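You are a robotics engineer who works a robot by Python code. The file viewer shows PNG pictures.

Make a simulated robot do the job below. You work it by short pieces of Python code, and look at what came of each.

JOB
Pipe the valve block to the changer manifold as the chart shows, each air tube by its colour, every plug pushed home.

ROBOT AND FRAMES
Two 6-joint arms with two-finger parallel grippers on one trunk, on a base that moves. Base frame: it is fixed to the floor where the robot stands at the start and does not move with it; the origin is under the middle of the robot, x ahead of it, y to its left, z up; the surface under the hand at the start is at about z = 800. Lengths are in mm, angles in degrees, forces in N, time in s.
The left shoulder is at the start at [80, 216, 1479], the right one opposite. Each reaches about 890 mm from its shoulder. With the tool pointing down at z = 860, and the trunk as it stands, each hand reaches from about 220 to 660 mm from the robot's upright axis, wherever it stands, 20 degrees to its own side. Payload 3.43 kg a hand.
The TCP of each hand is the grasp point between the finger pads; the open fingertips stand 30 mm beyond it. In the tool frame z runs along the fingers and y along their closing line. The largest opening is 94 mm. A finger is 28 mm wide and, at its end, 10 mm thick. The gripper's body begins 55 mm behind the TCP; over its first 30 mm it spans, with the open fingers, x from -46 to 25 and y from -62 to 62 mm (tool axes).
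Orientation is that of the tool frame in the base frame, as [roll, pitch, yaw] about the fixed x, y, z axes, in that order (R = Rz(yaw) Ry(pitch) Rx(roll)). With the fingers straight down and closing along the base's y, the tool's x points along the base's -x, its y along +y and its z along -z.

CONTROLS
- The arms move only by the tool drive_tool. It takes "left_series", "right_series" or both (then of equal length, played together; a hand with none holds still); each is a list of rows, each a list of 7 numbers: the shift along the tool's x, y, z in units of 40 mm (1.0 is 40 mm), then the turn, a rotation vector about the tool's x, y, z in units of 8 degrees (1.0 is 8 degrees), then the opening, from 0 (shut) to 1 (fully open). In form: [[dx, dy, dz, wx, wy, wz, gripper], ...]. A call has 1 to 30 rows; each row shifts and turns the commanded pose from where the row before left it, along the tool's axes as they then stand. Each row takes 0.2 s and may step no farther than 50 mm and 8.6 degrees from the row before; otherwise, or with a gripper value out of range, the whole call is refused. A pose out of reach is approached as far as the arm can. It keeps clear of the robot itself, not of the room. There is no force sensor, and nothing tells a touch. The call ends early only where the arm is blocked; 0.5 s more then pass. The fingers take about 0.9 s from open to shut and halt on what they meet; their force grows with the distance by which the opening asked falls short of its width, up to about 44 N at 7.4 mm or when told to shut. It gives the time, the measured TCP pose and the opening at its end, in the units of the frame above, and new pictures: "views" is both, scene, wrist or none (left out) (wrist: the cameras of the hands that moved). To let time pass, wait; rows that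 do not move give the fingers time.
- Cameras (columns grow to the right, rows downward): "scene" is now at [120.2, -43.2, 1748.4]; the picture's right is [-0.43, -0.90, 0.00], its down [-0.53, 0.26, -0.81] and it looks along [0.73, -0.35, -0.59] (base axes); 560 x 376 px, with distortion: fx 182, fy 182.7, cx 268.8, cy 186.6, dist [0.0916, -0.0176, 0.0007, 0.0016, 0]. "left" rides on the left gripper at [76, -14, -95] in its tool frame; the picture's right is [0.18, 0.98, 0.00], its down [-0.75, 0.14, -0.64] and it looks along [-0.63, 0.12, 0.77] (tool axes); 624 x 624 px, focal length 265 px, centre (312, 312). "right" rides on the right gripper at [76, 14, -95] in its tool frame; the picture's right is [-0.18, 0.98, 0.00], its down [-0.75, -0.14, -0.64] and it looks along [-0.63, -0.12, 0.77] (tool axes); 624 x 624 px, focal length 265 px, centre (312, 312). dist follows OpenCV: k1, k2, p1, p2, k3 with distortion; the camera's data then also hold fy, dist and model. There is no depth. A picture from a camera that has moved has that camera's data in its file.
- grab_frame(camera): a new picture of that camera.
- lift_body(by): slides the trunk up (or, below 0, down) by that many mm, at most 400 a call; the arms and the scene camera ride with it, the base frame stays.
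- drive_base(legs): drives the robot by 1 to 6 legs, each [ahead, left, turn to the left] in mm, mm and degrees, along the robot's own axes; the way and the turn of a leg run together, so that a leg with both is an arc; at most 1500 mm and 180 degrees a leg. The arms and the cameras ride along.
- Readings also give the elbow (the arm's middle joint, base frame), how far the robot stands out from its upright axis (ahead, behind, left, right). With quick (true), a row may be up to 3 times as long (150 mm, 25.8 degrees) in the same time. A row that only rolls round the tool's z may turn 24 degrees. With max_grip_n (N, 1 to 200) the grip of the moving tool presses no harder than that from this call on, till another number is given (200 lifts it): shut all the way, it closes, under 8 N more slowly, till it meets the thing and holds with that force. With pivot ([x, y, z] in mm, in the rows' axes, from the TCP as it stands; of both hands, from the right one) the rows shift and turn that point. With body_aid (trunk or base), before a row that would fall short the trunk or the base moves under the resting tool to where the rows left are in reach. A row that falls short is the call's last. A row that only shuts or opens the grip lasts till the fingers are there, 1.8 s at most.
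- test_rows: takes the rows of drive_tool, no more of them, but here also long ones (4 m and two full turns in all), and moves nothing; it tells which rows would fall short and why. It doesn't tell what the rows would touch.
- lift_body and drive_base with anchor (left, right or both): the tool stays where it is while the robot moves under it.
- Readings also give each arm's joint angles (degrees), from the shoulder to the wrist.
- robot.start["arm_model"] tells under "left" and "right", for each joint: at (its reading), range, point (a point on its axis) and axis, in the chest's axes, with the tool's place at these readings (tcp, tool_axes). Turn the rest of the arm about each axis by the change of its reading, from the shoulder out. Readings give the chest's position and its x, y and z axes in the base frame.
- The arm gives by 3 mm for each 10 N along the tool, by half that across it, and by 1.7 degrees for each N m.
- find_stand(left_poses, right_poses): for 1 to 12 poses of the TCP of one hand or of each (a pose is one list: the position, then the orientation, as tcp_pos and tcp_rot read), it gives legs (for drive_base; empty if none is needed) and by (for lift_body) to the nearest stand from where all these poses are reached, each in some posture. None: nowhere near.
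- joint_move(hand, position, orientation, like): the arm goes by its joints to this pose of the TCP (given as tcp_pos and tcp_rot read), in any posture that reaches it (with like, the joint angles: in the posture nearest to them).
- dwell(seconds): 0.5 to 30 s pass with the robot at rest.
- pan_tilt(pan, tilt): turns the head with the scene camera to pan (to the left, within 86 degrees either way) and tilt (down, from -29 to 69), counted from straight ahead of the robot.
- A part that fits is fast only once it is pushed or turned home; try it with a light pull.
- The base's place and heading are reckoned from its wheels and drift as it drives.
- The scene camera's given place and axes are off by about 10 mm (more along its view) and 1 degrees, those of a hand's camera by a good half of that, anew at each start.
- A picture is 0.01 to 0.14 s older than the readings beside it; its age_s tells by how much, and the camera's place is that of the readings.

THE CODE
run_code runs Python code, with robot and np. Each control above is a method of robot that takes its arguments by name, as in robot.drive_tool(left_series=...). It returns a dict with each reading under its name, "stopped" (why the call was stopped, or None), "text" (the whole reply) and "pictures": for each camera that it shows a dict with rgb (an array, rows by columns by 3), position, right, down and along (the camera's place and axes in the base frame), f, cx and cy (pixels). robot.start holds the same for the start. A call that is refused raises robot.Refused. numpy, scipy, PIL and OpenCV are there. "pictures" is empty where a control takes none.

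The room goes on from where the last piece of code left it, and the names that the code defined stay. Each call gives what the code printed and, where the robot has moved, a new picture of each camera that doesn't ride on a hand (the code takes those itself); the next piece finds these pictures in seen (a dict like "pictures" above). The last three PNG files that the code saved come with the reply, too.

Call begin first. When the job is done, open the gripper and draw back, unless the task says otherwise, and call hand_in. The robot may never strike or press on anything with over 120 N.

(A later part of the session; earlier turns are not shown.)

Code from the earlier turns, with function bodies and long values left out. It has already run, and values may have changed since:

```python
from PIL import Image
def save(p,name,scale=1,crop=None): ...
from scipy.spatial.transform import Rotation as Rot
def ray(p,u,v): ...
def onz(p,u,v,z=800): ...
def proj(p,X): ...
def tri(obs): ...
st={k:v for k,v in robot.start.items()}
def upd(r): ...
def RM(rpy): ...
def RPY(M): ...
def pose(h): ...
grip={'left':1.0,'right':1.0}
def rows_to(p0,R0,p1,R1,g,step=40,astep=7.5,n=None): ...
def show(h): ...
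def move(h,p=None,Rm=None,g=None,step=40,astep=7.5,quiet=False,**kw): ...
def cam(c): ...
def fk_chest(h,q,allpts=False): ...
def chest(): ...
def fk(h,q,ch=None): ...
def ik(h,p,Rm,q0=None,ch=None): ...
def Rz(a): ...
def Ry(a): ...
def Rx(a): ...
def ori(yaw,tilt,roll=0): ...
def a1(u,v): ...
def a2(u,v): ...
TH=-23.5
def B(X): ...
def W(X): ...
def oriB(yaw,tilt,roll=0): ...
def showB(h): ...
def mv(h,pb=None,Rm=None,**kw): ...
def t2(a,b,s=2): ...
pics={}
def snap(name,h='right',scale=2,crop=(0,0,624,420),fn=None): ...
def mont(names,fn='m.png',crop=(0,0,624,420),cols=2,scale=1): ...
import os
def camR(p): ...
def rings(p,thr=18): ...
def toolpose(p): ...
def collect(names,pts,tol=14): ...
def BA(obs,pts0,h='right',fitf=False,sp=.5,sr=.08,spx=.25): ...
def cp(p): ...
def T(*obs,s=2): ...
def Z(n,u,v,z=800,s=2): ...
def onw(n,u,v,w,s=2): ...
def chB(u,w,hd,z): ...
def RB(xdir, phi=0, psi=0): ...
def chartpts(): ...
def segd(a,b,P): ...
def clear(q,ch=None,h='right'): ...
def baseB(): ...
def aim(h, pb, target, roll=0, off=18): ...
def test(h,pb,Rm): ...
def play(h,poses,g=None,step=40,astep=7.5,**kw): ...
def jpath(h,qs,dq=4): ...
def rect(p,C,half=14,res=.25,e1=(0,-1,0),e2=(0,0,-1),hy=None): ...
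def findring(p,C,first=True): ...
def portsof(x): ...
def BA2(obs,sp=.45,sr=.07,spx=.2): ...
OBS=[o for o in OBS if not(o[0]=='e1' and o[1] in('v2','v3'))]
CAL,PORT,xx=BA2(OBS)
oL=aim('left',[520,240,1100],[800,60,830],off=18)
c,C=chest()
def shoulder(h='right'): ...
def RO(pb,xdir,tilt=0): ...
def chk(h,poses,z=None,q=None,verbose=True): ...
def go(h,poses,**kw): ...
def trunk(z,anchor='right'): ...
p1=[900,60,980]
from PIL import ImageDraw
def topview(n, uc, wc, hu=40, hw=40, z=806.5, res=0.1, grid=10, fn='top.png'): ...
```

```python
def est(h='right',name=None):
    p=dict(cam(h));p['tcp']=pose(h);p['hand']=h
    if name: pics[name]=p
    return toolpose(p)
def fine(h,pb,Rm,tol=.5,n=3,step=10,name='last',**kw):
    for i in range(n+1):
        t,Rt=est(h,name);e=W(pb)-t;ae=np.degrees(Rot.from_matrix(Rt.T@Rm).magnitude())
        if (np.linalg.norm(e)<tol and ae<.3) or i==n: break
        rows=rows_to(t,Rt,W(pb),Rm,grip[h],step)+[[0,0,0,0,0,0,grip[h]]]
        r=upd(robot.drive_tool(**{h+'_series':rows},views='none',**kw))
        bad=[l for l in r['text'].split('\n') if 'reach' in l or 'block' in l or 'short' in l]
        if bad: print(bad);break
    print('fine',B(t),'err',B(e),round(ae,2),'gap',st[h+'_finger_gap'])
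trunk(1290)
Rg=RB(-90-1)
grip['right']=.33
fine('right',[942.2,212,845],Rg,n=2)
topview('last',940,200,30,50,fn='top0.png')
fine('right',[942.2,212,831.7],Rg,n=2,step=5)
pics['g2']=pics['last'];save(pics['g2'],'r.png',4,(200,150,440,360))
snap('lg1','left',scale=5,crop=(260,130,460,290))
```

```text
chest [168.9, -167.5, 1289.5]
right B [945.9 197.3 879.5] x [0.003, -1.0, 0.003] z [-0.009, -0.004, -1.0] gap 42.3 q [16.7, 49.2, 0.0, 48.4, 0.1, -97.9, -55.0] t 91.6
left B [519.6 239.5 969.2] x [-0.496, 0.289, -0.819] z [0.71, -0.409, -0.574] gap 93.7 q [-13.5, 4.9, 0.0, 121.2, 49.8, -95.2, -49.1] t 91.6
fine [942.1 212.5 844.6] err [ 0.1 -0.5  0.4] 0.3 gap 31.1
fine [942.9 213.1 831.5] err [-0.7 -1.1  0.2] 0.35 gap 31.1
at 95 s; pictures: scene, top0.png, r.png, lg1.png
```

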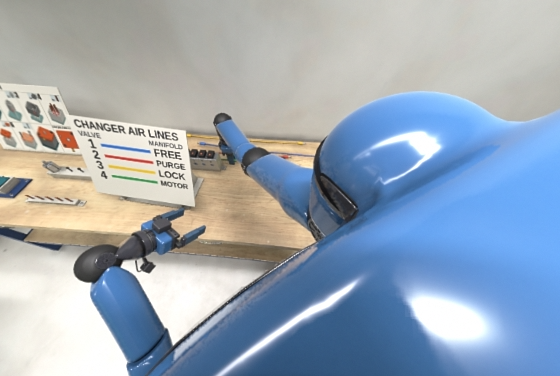

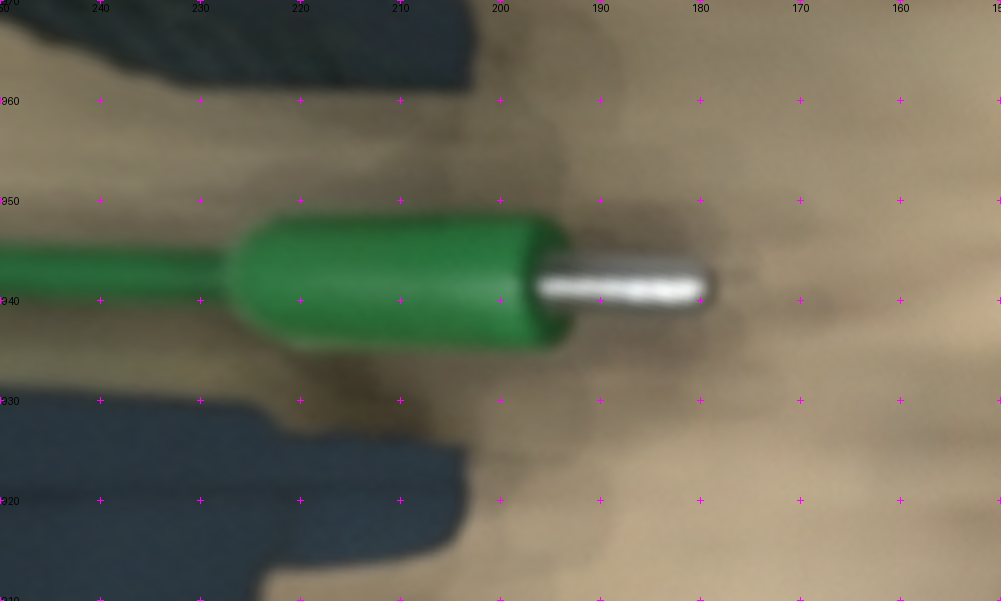

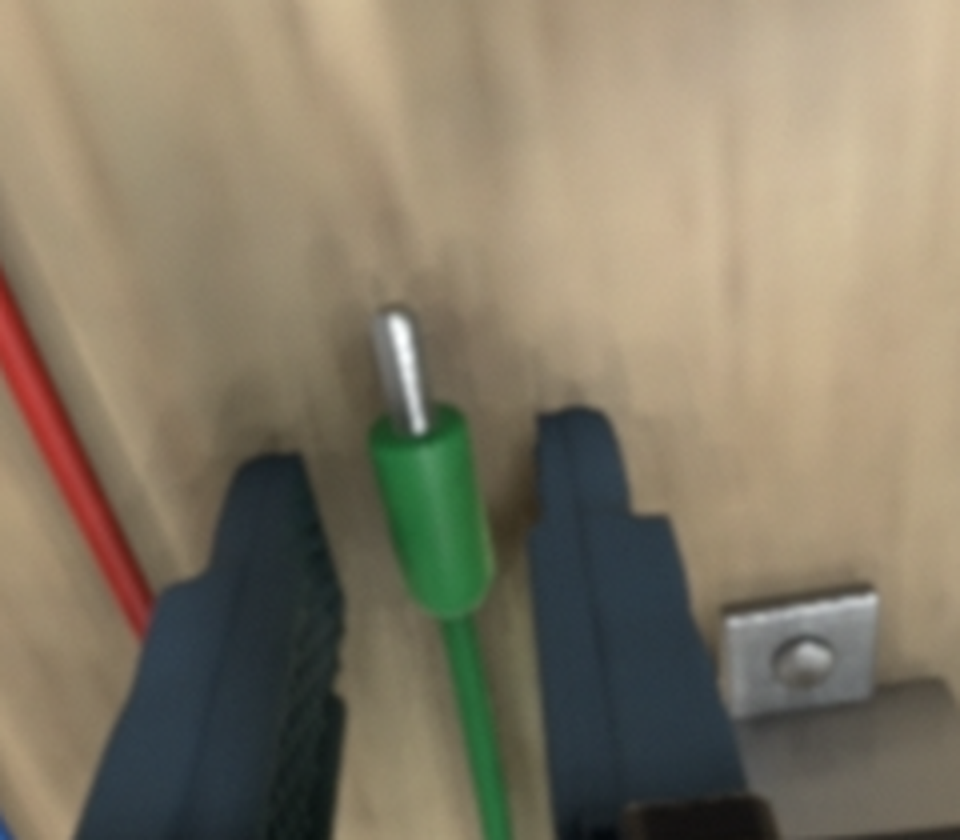

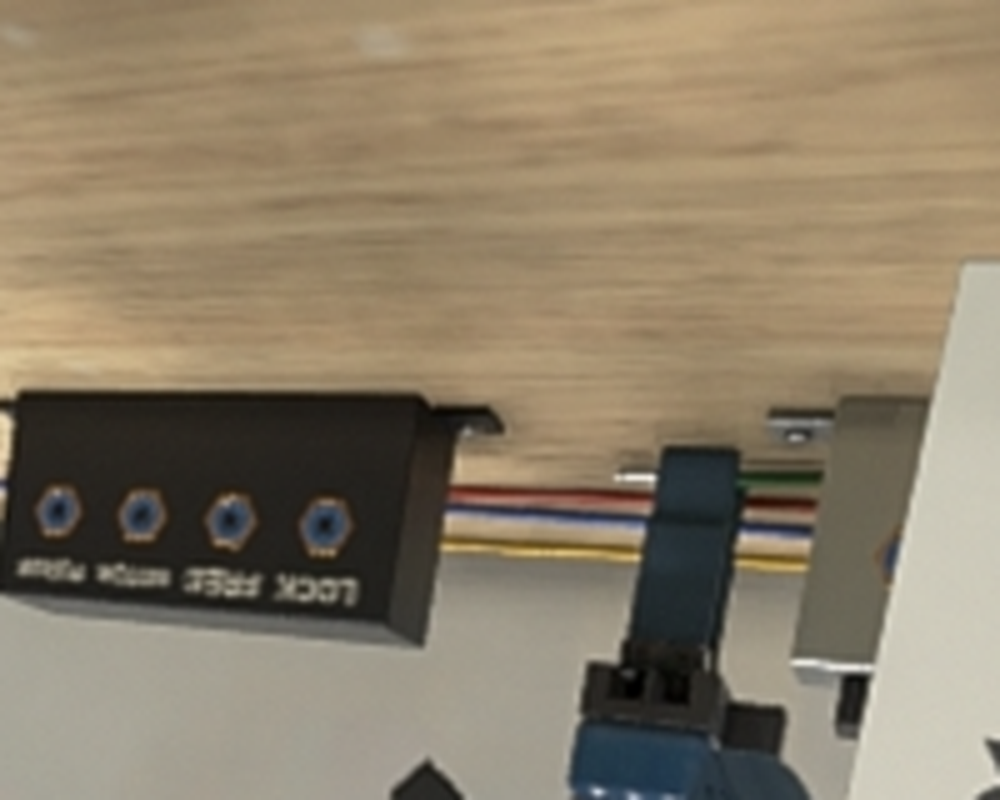

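```python
def setgrip(h,g,n=1,**kw):
    grip[h]=g;r=upd(robot.drive_tool(**{h+'_series':[[0,0,0,0,0,0,g]]*n},views='none',**kw));print('gap',st[h+'_finger_gap']);return r
setgrip('right',0.0,2)
upd(robot.dwell(seconds=.5));t,Rt=est('right','g3');print(B(t))
go('right',[([942,200,880],Rg)],step=15)
upd(robot.dwell(seconds=.5));t,Rt=est('right','g4')
mont(['g3','g4'],crop=(250,190,390,330),scale=5)
snap('lg1','left',scale=5,crop=(260,170,460,330))
```

```text
gap 12.4
[942.1 212.  831.1]
right B [941.4 201.3 881.2] x [-0.024, -1.0, 0.003] z [0.002, -0.004, -1.0] gap 12.4 q [16.1, 48.6, 0.0, 49.8, -0.2, -98.5, -52.9] t 98.0
at 98 s; pictures: scene, m.png, lg1.png
```

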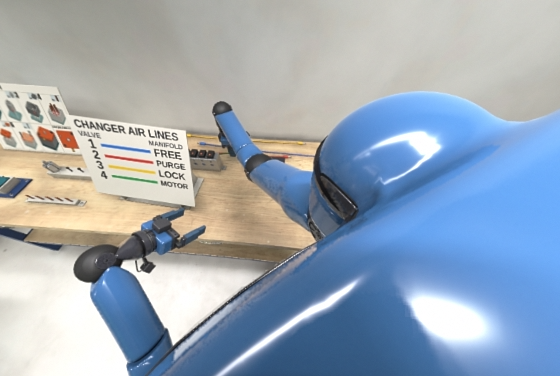

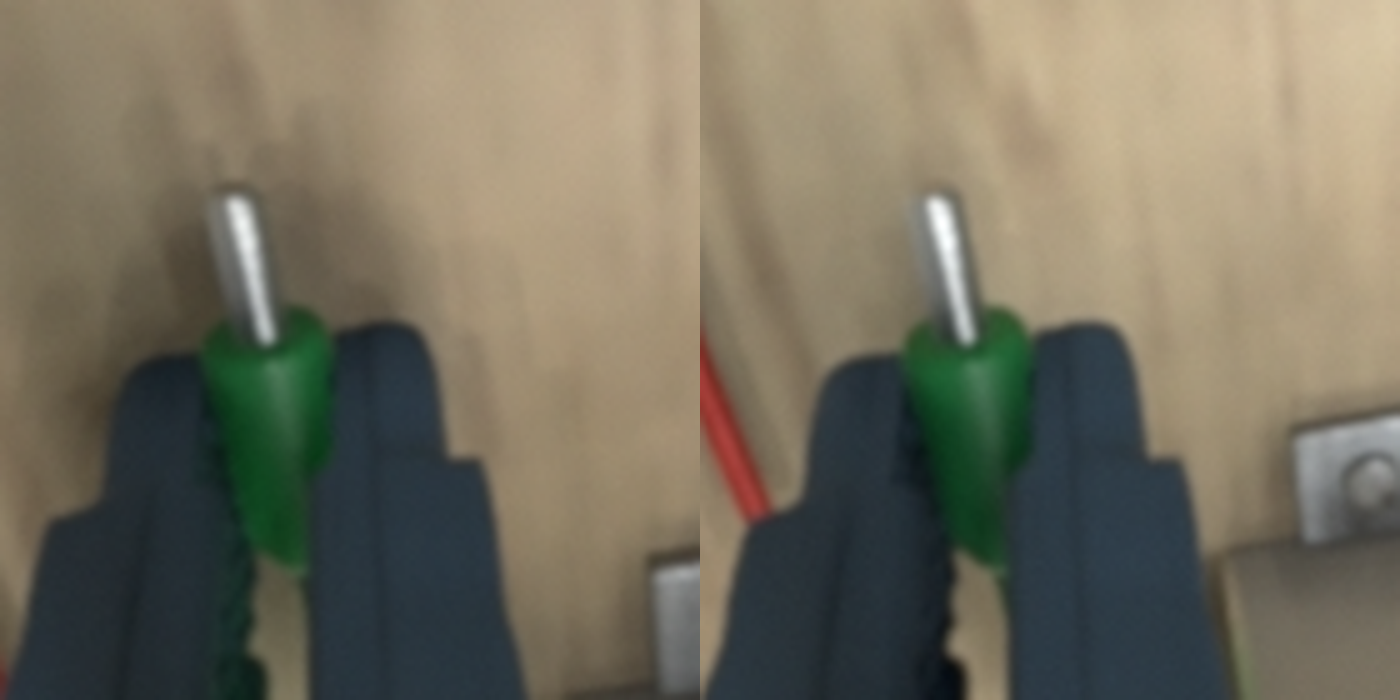

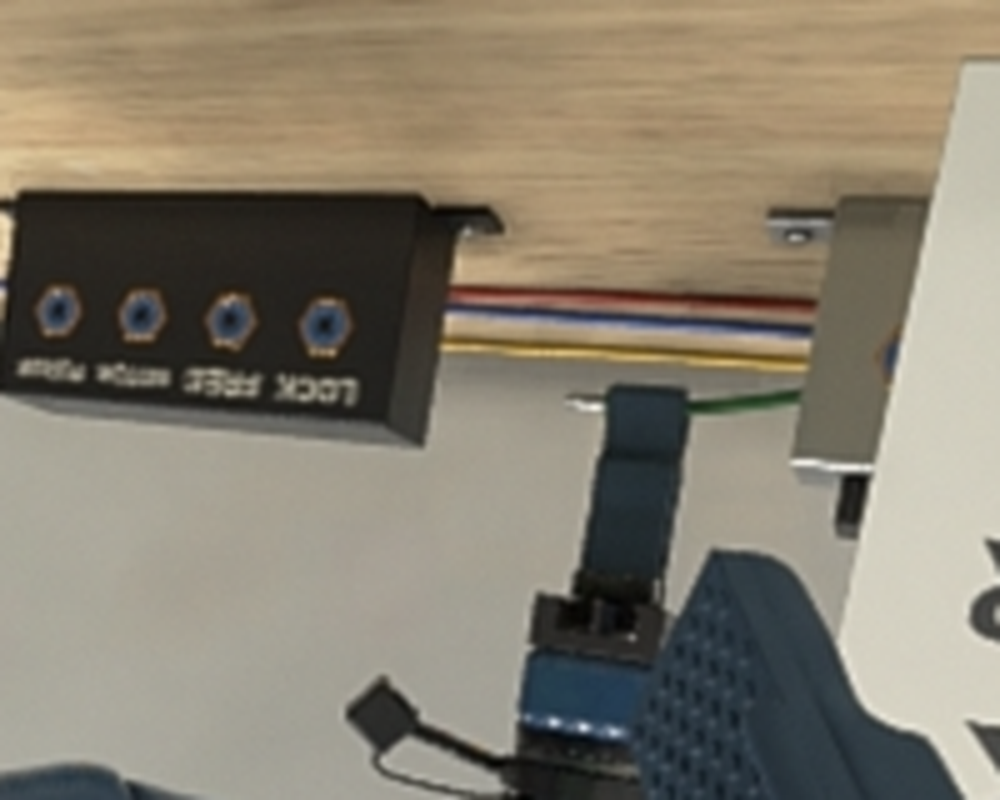

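```python
pA=[945,150,940];pB=[945,-50,960]
chk('right',[(pA,RB(-90)),(pB,RO(pB,-90,20))])
go('right',[(pA,RB(-90)),(pB,RO(pB,-90,20))],step=30)
trunk(1490,None)
snap('lg2','left')
```

```text
[945. 150. 940.] [  20.4   45.1    0.    67.     0.  -112.1  -58.7] err 0.0 clr 191 201 elbow [ 681.8  -10.3 1060.1]
[945. -50. 960.] [  39.8   24.     0.   106.7    0.  -110.7  -78. ] err 0.0 clr 355 355 elbow [ 617.4 -119.7  973.7]
right B [947.6 -54.  959.3] x [0.014, -0.997, -0.071] z [0.33, 0.072, -0.941] gap 12.4 q [40.2, 24.3, 0.0, 106.5, 0.3, -110.9, -78.4] t 100.9
chest [169.3, -169.1, 1490.1]
right B [ 948.4  -53.2 1159.3] x [0.014, -0.997, -0.071] z [0.328, 0.072, -0.942] gap 12.4 q [40.1, 24.2, 0.0, 106.2, 0.2, -110.7, -78.4] t 104.1
left B [ 520.2  239.4 1168.5] x [-0.499, 0.288, -0.817] z [0.708, -0.409, -0.576] gap 93.7 q [-13.5, 4.7, 0.0, 120.9, 49.7, -95.0, -49.4] t 104.1
at 104 s; pictures: scene, lg2.png
```

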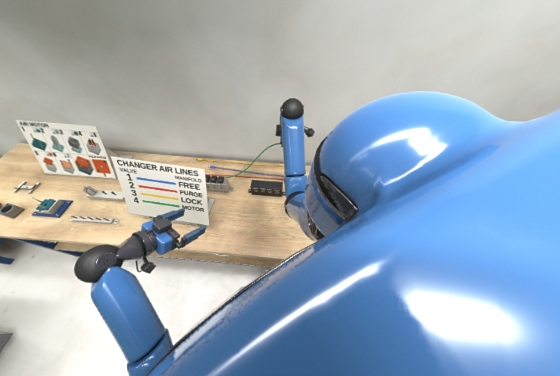

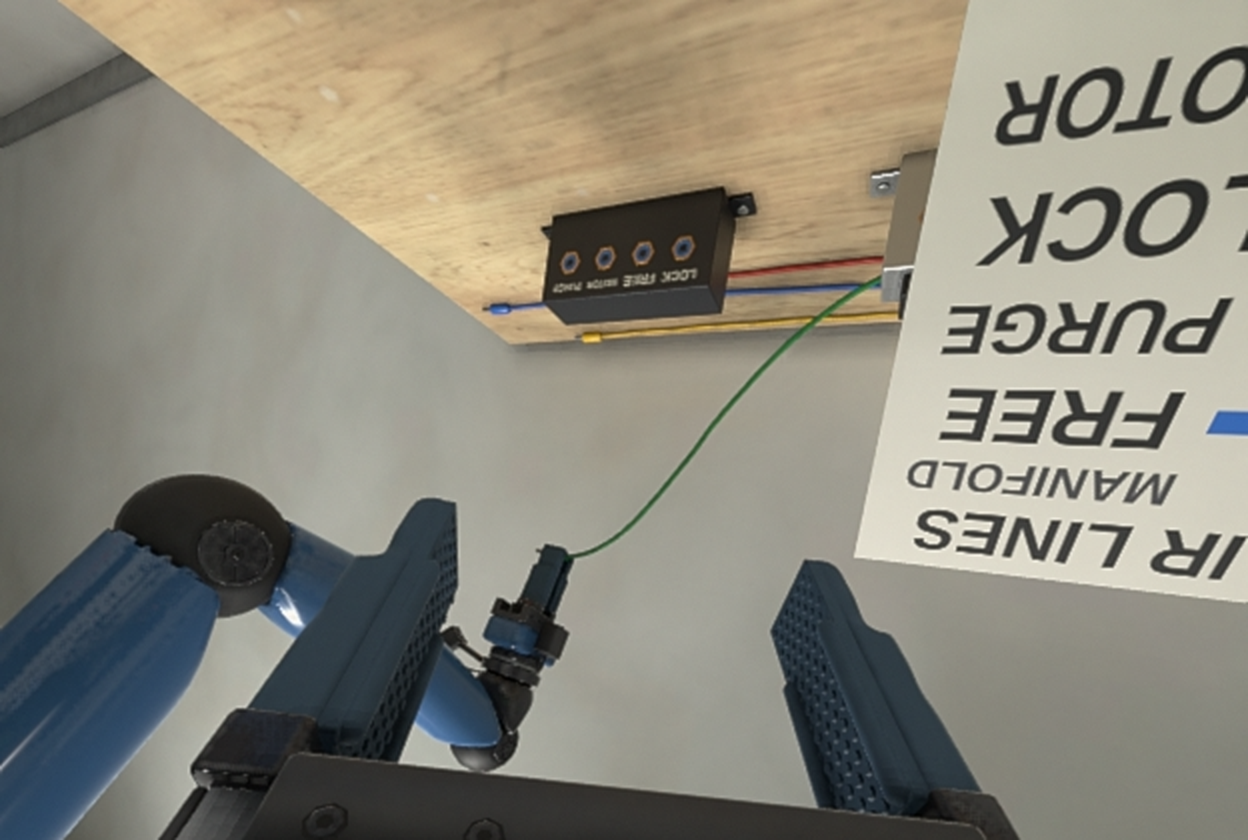

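```python
def RH(pb,tilt,xd=-90): return RO(pb,xd,tilt)
path=[(p,RH(p,t)) for p,t in [([945,-30,1280],45),([940,10,1400],70),([930,40,1490],85)]]
chk('right',path)
go('right',path,step=30)
upd(robot.dwell(seconds=1));snap('lg2','left')
```

```text
[ 945.  -30. 1280.] [  37.4   23.5    0.   125.2    0.  -103.8  -75.7] err 0.0 clr 403 393 elbow [ 614.4 -114.4 1172.7]
[ 940.   10. 1400.] [ 33.1  26.5   0.  134.4   0.  -90.9 -71.3] err 0.0 clr 396 424 elbow [ 625.8  -96.2 1182.3]
[ 930.   40. 1490.] [ 29.6  32.3   0.  136.4   0.  -83.7 -67.9] err 0.0 clr 386 463 elbow [ 649.8  -73.9 1203.7]
right B [ 927.4   41.7 1492. ] x [0.32, -0.87, -0.375] z [0.922, 0.377, -0.087] gap 12.4 q [29.5, 32.6, 0.0, 136.8, 0.0, -84.2, -67.9] t 107.5
at 110 s; pictures: scene, lg2.png
```

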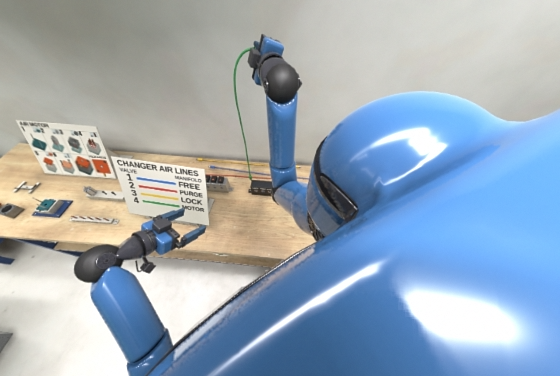

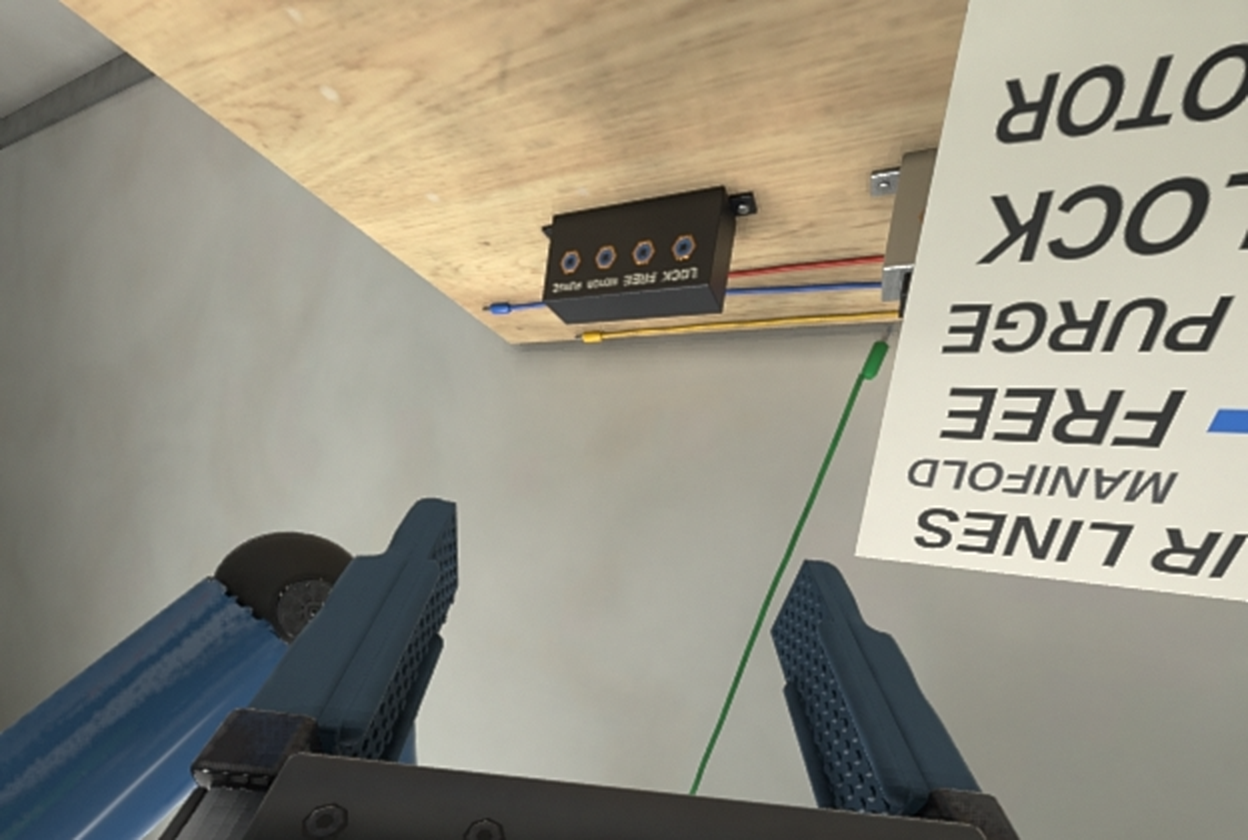

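```python
pth=[([870,75,1490],oriB(50,85,0)@Rz(-90))]
print(B(pose('right')[1][:,0]),B(pth[0][1][:,0]))
def RA(az,tilt,xd): return Rz(TH+az)@Ry(-tilt)@Rz(-TH-az)@RB(xd)
pth=[([875,70,1490],RA(48,85,-55)),([865,60,1400],RA(45,80,-55)),([850,-20,1330],RA(30,70,-65)),([835,-130,1230],RA(5,55,-85)),([790,-260,1110],RA(-15,35,-95)),([750,-340,1000],RA(-30,15,-100))]
chk('right',pth)
```

```text
[ 0.3 -0.9 -0.4] [ 0.8 -0.6 -0. ]
[ 875.   70. 1490.] [ 37.3  31.4   0.  139.5  33.4 -87.4 -82. ] err 0.0 clr 418 452 elbow [ 654.5 -103.5 1200.2]
[ 865.   60. 1400.] [ 36.7  16.8   0.  141.7  29.8 -81.2 -90.7] err 0.0 clr 426 388 elbow [ 576.3 -122.2 1154. ]
[ 850.  -20. 1330.] [ 42.3   5.6   0.  147.   19.9 -84.3 -94.4] err 5.5 clr 465 396 elbow [ 512.5 -146.6 1133.3]
[ 835. -130. 1230.] [ 48.3  -6.4   0.  146.9   1.2 -85.5 -91. ] err 0.0 clr 490 437 elbow [ 437.8 -158.7 1126.1]
[ 790. -260. 1110.] [  68.6  -11.6    0.   136.2    1.   -89.7 -101.5] err 0.0 clr 529 533 elbow [ 406.3 -148.  1127.9]
[ 750. -340. 1000.] [  82.3   -6.8    0.   116.5    0.1  -94.7 -110.5] err 0.0 clr 541 605 elbow [ 435.8 -155.4 1126.1]
at 110 s; pictures: none, as the robot has not moved
```

```python
pth=[([880,80,1490],RA(48,85,-55)),([875,70,1400],RA(45,80,-55))]
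go('right',pth,step=15,astep=4);upd(robot.dwell(seconds=2));snap('lg2','left')
pth=[([870,-20,1330],RA(30,68,-65)),([850,-130,1230],RA(5,50,-85)),([810,-260,1110],RA(-15,30,-95)),([750,-340,1000],RA(-30,12,-100))]
chk('right',pth)
```

```text
right B [ 876.1   69.7 1399.9] x [0.675, -0.718, -0.17] z [0.697, 0.696, -0.173] gap 12.4 q [35.4, 18.1, 0.0, 139.0, 28.5, -79.8, -90.9] t 116.3
[ 870.  -20. 1330.] [ 42.4   9.2   0.  144.6  19.1 -87.3 -94. ] err 0.0 clr 457 399 elbow [ 534.1 -143.3 1138.5]
[ 850. -130. 1230.] [ 48.4  -0.3   0.  144.    1.3 -93.7 -91. ] err 0.0 clr 482 438 elbow [ 476.3 -156.5 1127.8]
[ 810. -260. 1110.] [  67.3   -5.2    0.   132.2    0.3  -97.  -100.4] err 0.0 clr 522 533 elbow [ 445.2 -159.8 1126.1]
[ 750. -340. 1000.] [  82.2   -5.1    0.   115.2    0.1  -98.1 -110.5] err 0.0 clr 543 608 elbow [ 445.2 -161.1 1126.1]
at 119 s; pictures: scene, lg2.png
```

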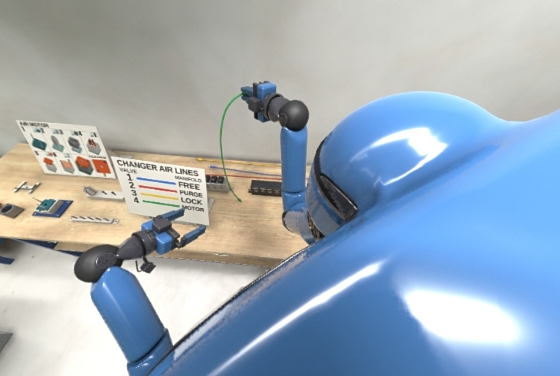

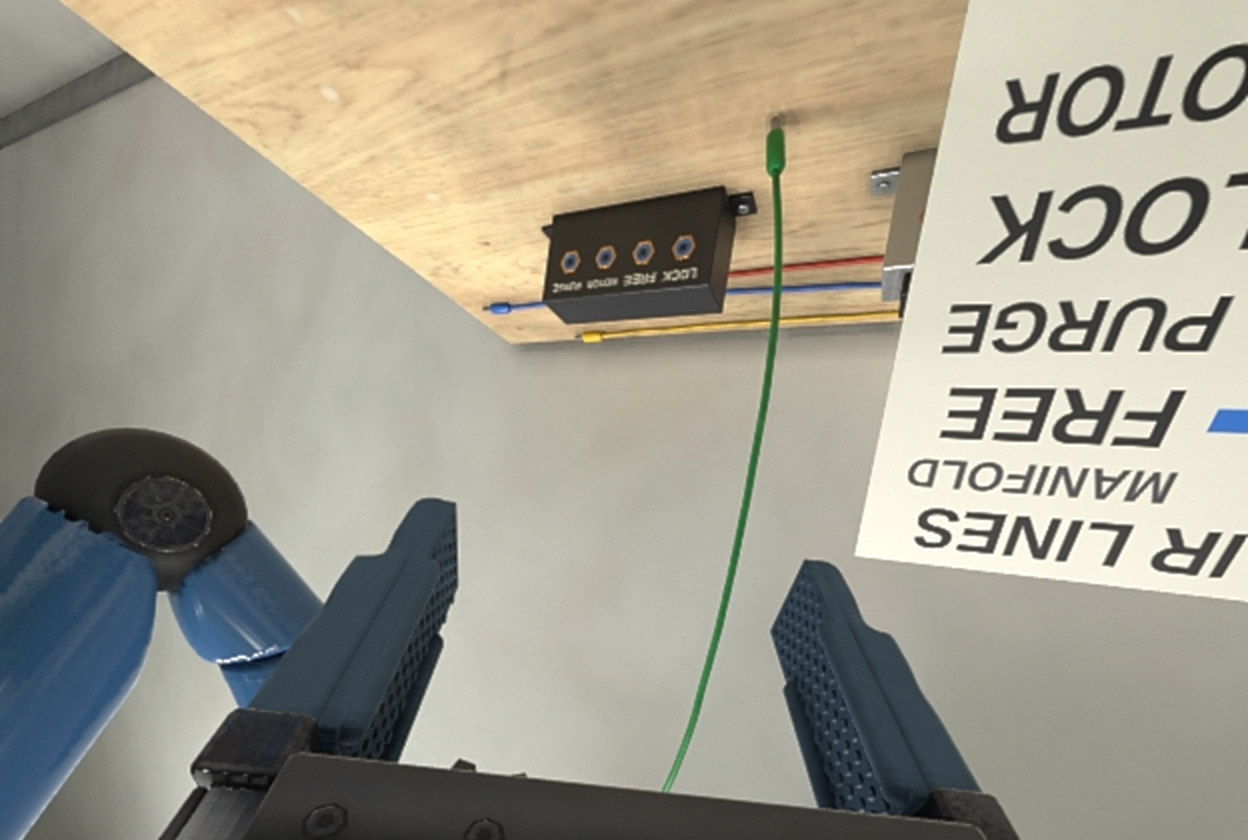

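```python
print(Z('lg2',778,116,801))
pth=[([870,-30,1410],RA(28,75,-68)),([860,-130,1340],RA(5,62,-85)),([830,-230,1230],RA(-12,48,-95))]
chk('right',pth)
go('right',pth,step=20,astep=5);upd(robot.dwell(seconds=1));snap('lg2','left')
```

```text
[811.  173.7 801. ]
[ 870.  -30. 1410.] [ 44.4  20.    0.  147.   20.8 -93.2 -88.5] err 8.9 clr 452 452 elbow [ 598.5 -138.3 1162.5]
[ 860. -130. 1340.] [  48.9   14.5    0.   147.     2.1 -101.5  -90.6] err 21.6 clr 470 480 elbow [ 567.8 -152.2 1148.9]
[ 830. -230. 1230.] [ 61.2  -0.8   0.  146.1  -1.9 -97.3 -95.5] err 0.0 clr 515 522 elbow [ 472.5 -163.8 1127.4]
!! right hand out of reach, approached as far as the arm can: row 5 (row 5: joint 3 at its end (1 is at the shoulder); short by 7.0 mm and 1.0 degrees)
right B [ 872.7   -6.8 1405.6] x [0.5, -0.858, -0.117] z [0.824, 0.512, -0.24] gap 12.4 q [41.8, 18.3, 0.0, 146.7, 21.2, -90.0, -88.6] t 120.0
at 121 s; pictures: scene, lg2.png
```

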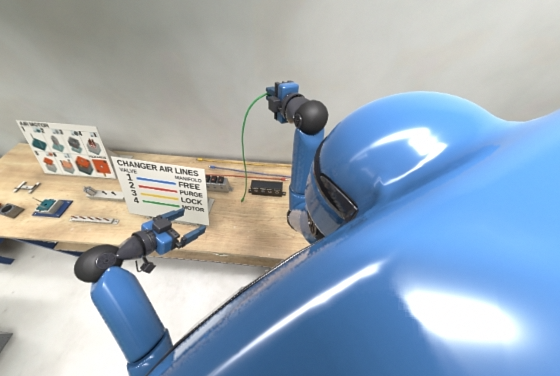

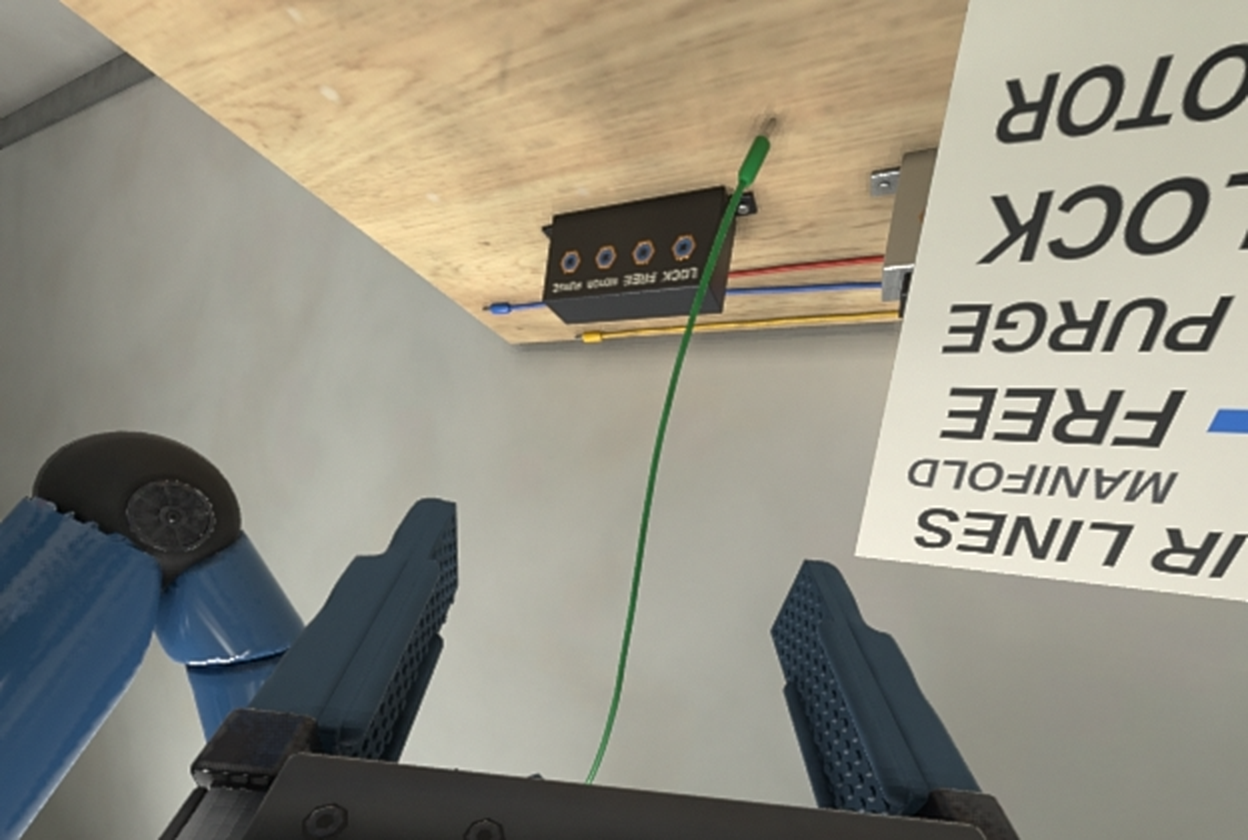

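```python
def dense(h,poses,step=30,astep=8):
    p0,R0=pose(h);p0=B(p0);out=[]
    for p,Rm in poses:
        p=np.array(p,float);rv=Rot.from_matrix(R0.T@Rm).as_rotvec();n=int(max(1,np.ceil(np.linalg.norm(p-p0)/step),np.ceil(np.degrees(np.linalg.norm(rv))/astep)))
        for i in range(1,n+1): out.append((p0+(p-p0)*i/n,R0@Rot.from_rotvec(rv*i/n).as_matrix()))
        p0,R0=p,Rm
    return out
def sgo(h,poses,minclr=60,dry=False,**kw):
    q=np.array(st[h+'_joint angles']);worst=(0,None,None);mc=1e9;ez=1e9
    for pb,Rm in dense(h,poses):
        q,e=ik(h,W(pb),Rm,q);a,b,el=clear(q,None,h);mc=min(mc,a,b);ez=min(ez,el[2])
        if e>worst[0]: worst=(e,pb,q)
    print('plan: err',round(worst[0],1),'chart clr',round(mc),'elbow z',round(ez),'end q',q)
    if worst[0]>1.5 or mc<minclr or ez<880: print('NOT RUN',worst);raise RuntimeError('plan refused')
    if not dry: return go(h,poses,**kw)
pth=[([880,-60,1360],RA(20,68,-75)),([870,-140,1290],RA(3,58,-85)),([835,-230,1200],RA(-12,45,-95)),([790,-300,1100],RA(-22,28,-100)),([750,-340,1000],RA(-30,12,-100))]
sgo('right',pth,step=20,astep=5);upd(robot.dwell(seconds=1));snap('lg2','left')
```

```text
plan: err 1.4 chart clr 436 elbow z 1126 end q [  82.2   -5.1    0.   115.2    0.1  -98.1 -110.5]
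right B [ 751.4 -337.7 1000.5] x [-0.18, -0.981, 0.073] z [0.176, -0.105, -0.979] gap 12.4 q [81.8, -5.0, 0.0, 115.3, -0.2, -98.5, -110.1] t 127.9
at 129 s; pictures: scene, lg2.png
```

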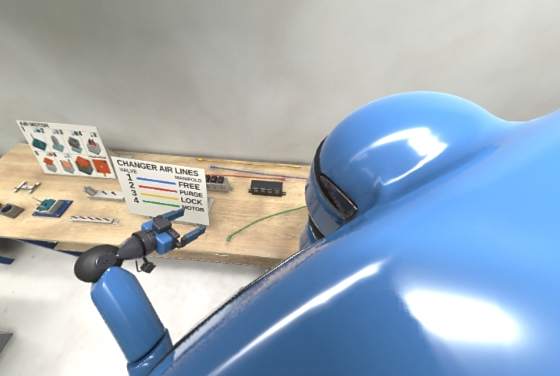

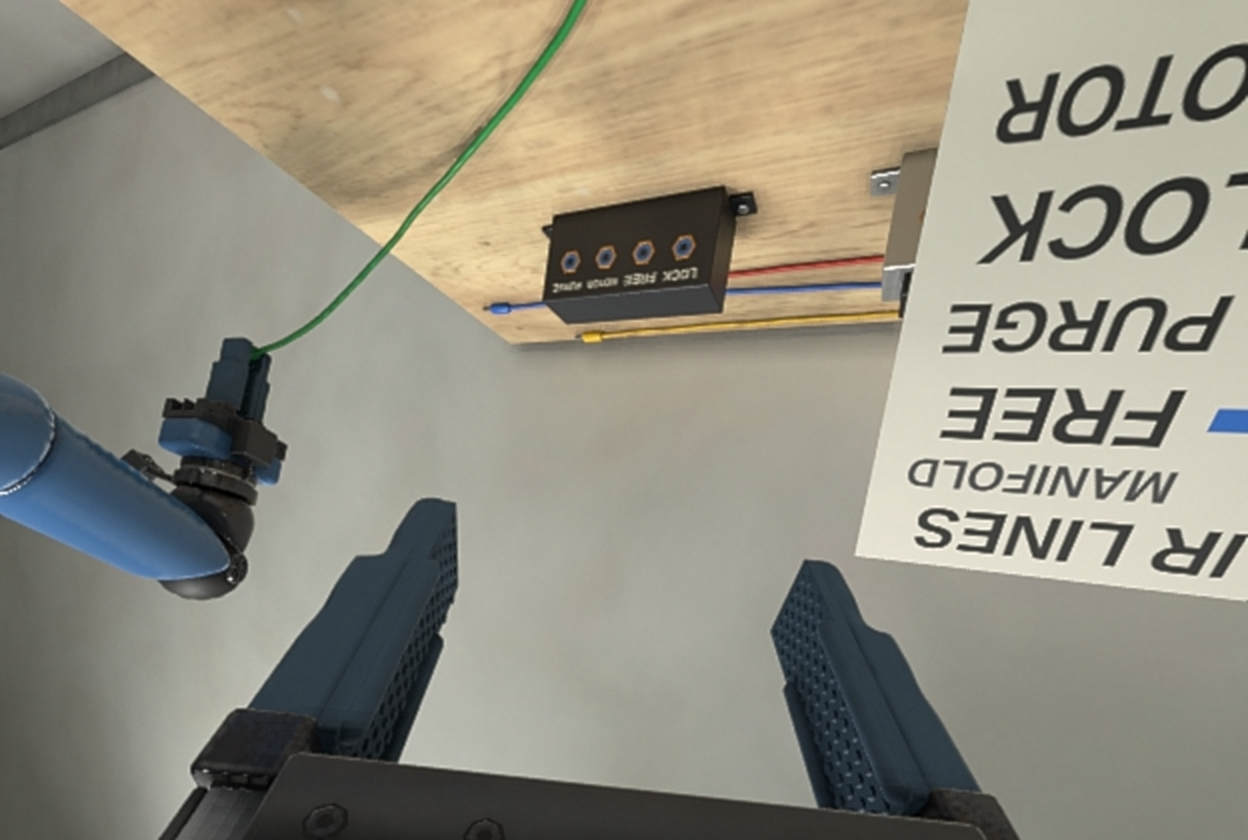

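```python
mv('left',[480,260,1150],aim('left',[480,260,1150],[720,80,800],off=15))
pth=[([780,-200,940],RA(0,5,-75)),([790,-80,900],RB(-40)),([795,0,885],RB(-8))]
sgo('right',pth,step=20,astep=5);upd(robot.dwell(seconds=1));snap('lg2','left')
```

```text
left B [ 478.4  260.2 1151.2] x [-0.699, 0.464, -0.545] z [0.456, -0.298, -0.839] gap 93.7 q [-14.9, 8.9, 0.0, 123.1, 34.4, -115.0, -50.8] t 130.1
plan: err 0.0 chart clr 281 elbow z 1126 end q [  27.6    5.4    0.    83.5   -0.   -88.9 -147.8]
right B [794.   -2.6 887.4] x [0.99, -0.141, -0.0] z [0.001, 0.007, -1.0] gap 12.4 q [27.9, 5.1, 0.0, 84.3, 0.2, -89.3, -148.2] t 135.3
at 136 s; pictures: scene, lg2.png
```

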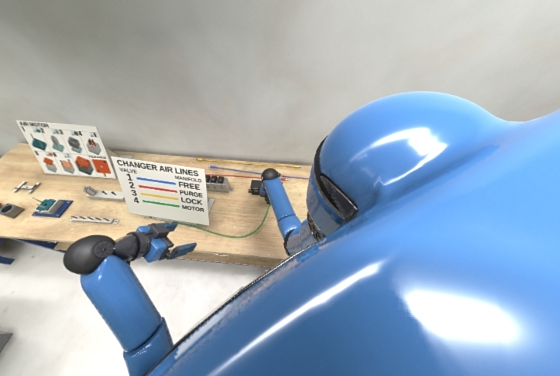

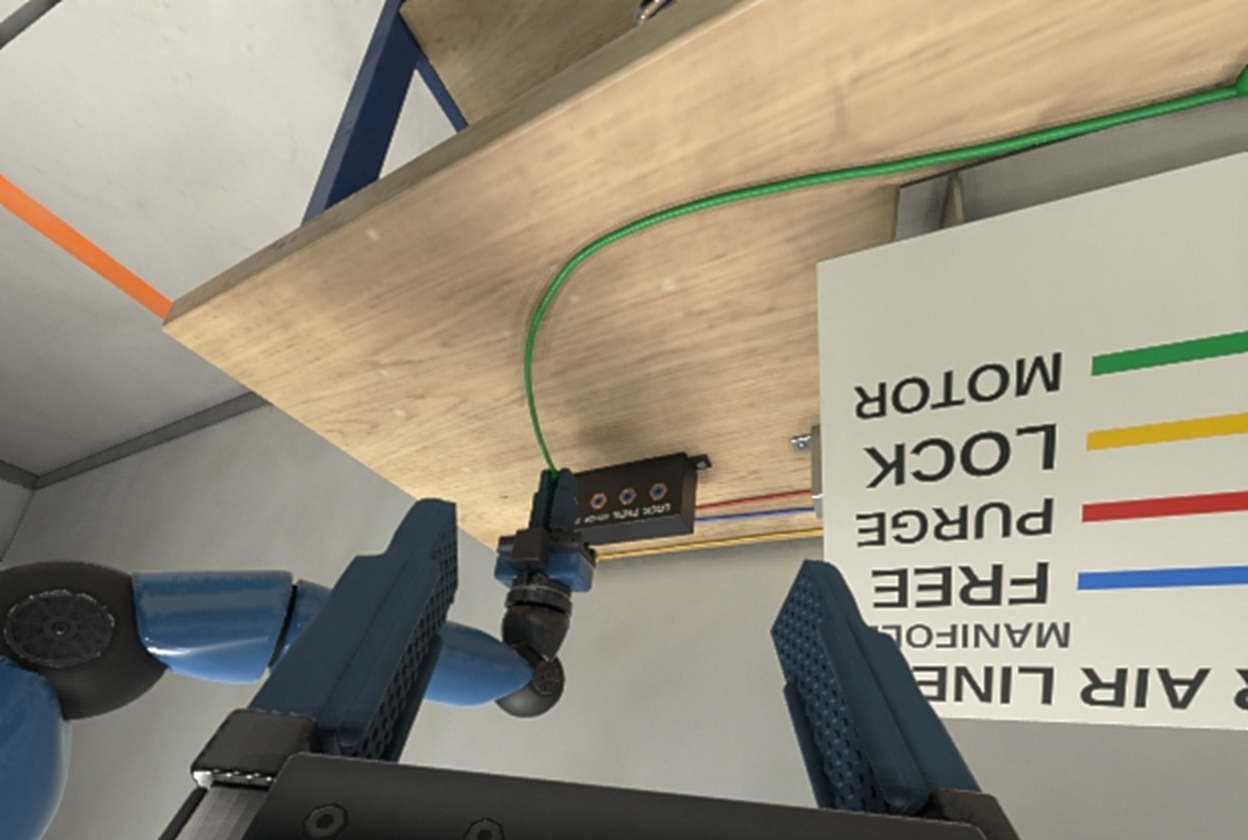

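```python
PH=0.8  # port axis heading in bench frame
AX=np.array([np.cos(np.radians(PH)),np.sin(np.radians(PH)),0])
def tcp_for(port,depth,Rm,tip):
    return PORT[port]+depth*AX-B(Rm@np.array(tip,float))
def tproj(X,h='right'):
    c,Rc,f=CAL[h];x=Rc.T@(np.array(X,float)-c);return 312+f*x[:2]/x[2]
def overlay(n,fn='r.png',crop=(230,150,410,330),s=6,tip=None,port=None,ret=False):
    p=cp(n);I=Image.fromarray(np.asarray(p['rgb']).astype(np.uint8)).crop(crop);I=I.resize((I.width*s,I.height*s),Image.LANCZOS);d=ImageDraw.Draw(I)
    def px(uv): return ((uv[0]-crop[0])*s,(uv[1]-crop[1])*s)
    t,Rt=toolpose(pics['last'] if pics[n]['hand']=='left' else pics[n])
    if tip is not None:
        tip=np.array(tip,float);ax=np.array(AXT,float);e2=np.array([0,1.,0]);e3=np.cross(ax,e2)
        for back,r in((0,3),(16,6.5)):
            pts=[px(proj(p,t+Rt@(tip-back*ax+r*(np.cos(a)*e2+np.sin(a)*e3)))) for a in np.linspace(0,2*np.pi,25)];d.line(pts,fill=(255,0,255))
    if port:
        C=PORT[port];pts=[px(proj(p,W(C+3.5*np.array([0,np.cos(a),np.sin(a)])))) for a in np.linspace(0,2*np.pi,25)];d.line(pts,fill=(0,255,255))
        d.line([px(proj(p,W(C-30*AX))),px(proj(p,W(C)))],fill=(0,255,255))
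    if ret: return I
    I.save(fn)
AXT=[1,0,0];tip=[33,0,24.6]
Rm=RB(PH)
fine('right',tcp_for('motor',-8,Rm,tip),Rm,n=3)
overlay('last',tip=tip,port='motor');overlay('g3','r2.png',tip=tip)
```

```text
fine [826.    7.4 874.8] err [ 0.9  1.1 -0. ] 0.67 gap 12.4
at 139 s; pictures: scene, r.png, r2.png
```

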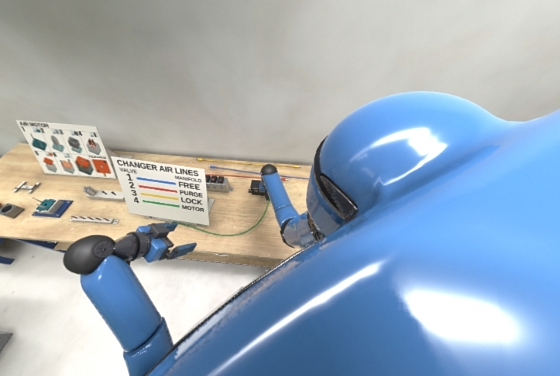

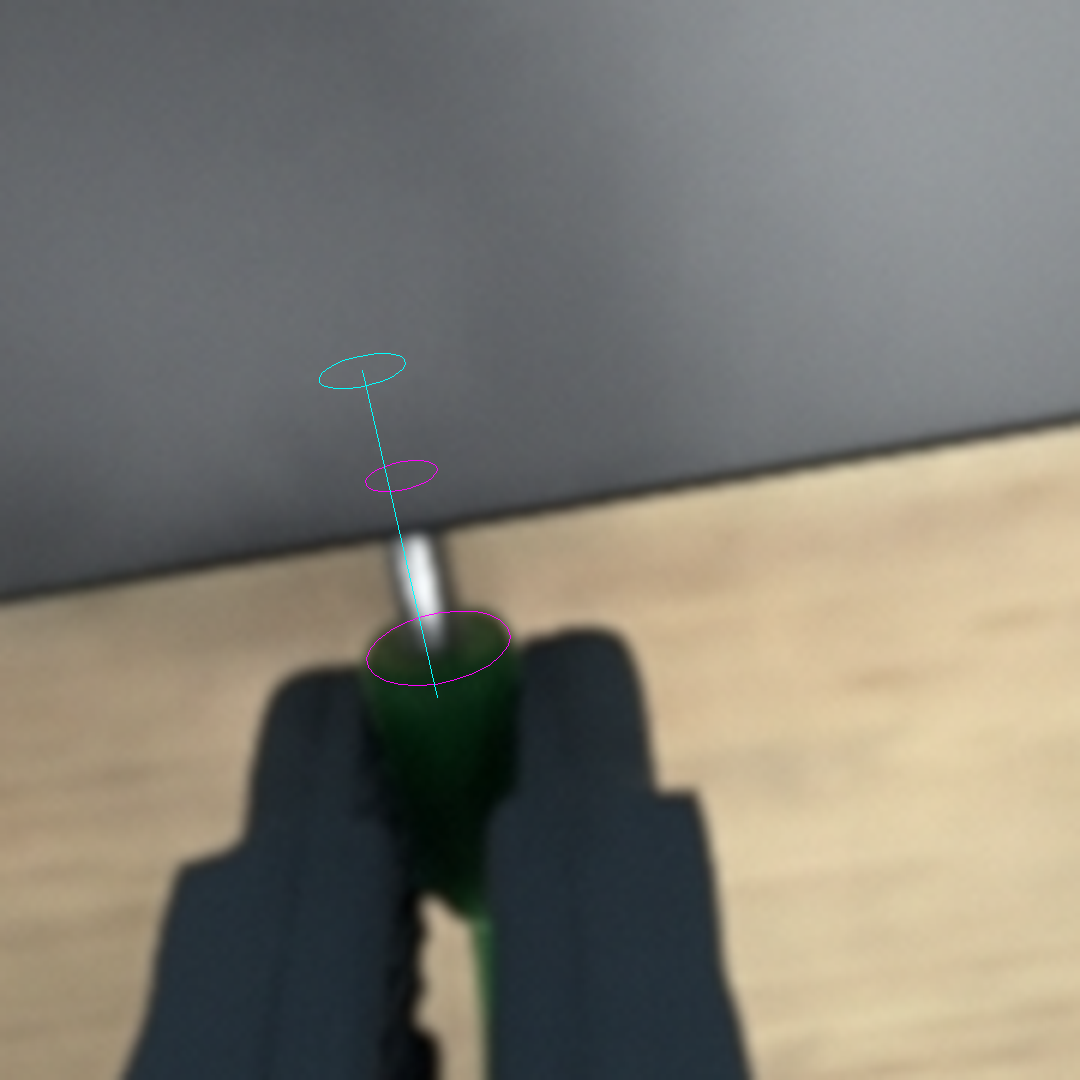

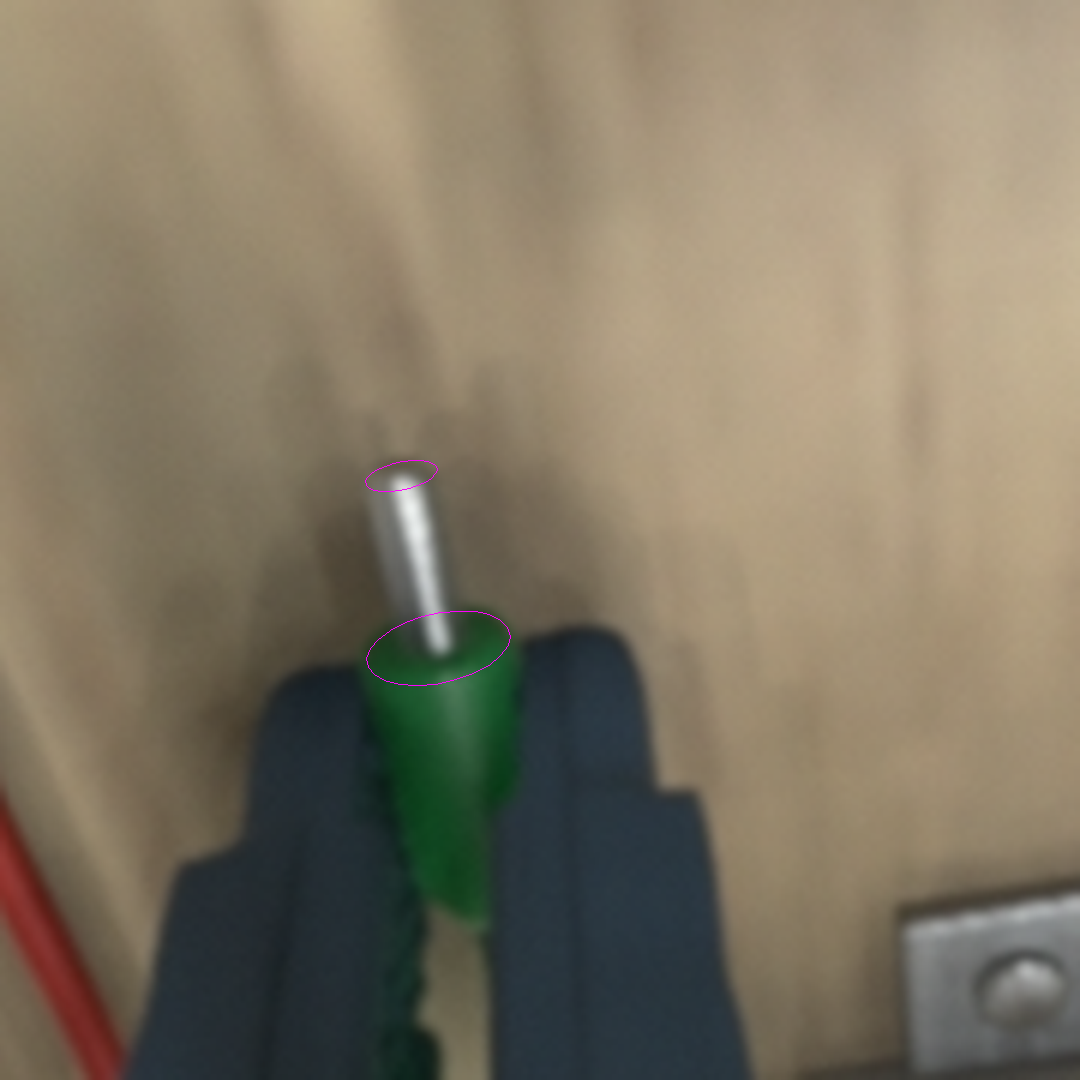

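```python
pl=[720,150,930];ol=aim('left',pl,[860,30,850],off=20);print(B(ol[:,2]),pl+B(ol@CAL['left'][0]))
sgo('left',[([580,190,1020],aim('left',[580,190,1020],[860,30,850])),(pl,ol)],minclr=75)
def fine(h,pb,Rm,tol=.5,n=4,step=10,name='last',v=False,pt=None,**kw):
    pt=np.zeros(3) if pt is None else np.array(pt,float)
    for i in range(n+1):
        t,Rt=est(h,name);e=W(pb)+Rm@pt-t-Rt@pt;rv=Rot.from_matrix(Rt.T@Rm).as_rotvec();ae=np.degrees(np.linalg.norm(rv))
        if v: print('  it',i,np.round(B(e),2).tolist(),np.round(np.degrees(rv),2).tolist())
        if (np.linalg.norm(e)<tol and ae<.6) or i==n: break
        k=1 if np.linalg.norm(e)>3 else .65
        R1=Rt@Rot.from_rotvec(rv*(1 if ae>1.5 else .6 if ae>.6 else 0)).as_matrix()
        rows=rows_to(t,Rt,t+Rt@pt+k*e-R1@pt,R1,grip[h],step)+[[0,0,0,0,0,0,grip[h]]]*2
        r=upd(robot.drive_tool(**{h+'_series':rows},views='none',**kw))
        bad=[l for l in r['text'].split('\n') if 'reach' in l or 'block' in l or 'short' in l]
        if bad: print(bad);break
    print('fine',B(t),'err',B(e),round(ae,2),'gap',st[h+'_finger_gap'])
fine('right',tcp_for('motor',-4,Rm,tip),Rm,n=5,v=True,pt=tip)
snap('ll','left',scale=1.5);uv=proj(cp('ll'),W(PORT['motor'])).astype(int)
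overlay('ll','l.png',crop=(uv[0]-70,uv[1]-50,uv[0]+70,uv[1]+50),s=8,tip=tip,port='motor')
```

```text
[ 0.7 -0.5 -0.5] [607.7 208.8 904.2]
plan: err 0.0 chart clr 95 elbow z 1129 end q [-34.8  32.1   0.   32.3  72.  -46.1 -97.8]
left B [722.3 147.7 928.9] x [-0.407, 0.29, -0.866] z [0.704, -0.504, -0.5] gap 93.7 q [-35.1, 32.6, 0.0, 31.3, 72.5, -45.8, -98.5] t 141.1
  it 0 [4.66, 1.32, 1.55] [-0.33, 0.44, -0.36]
  it 1 [0.4, -0.63, -1.46] [0.23, 0.24, 0.15]
  it 2 [0.11, -0.65, -0.21] [0.21, 0.27, 0.11]
  it 3 [-0.83, -0.31, -0.06] [0.18, 0.25, 0.17]
  it 4 [0.22, -0.72, -0.86] [0.17, 0.21, 0.21]
  it 5 [-0.46, 0.41, -0.01] [0.18, 0.24, 0.17]
fine [831.4   8.1 874.9] err [-0.5  0.4 -0. ] 0.34 gap 12.4
at 145 s; pictures: scene, ll.png, l.png
```

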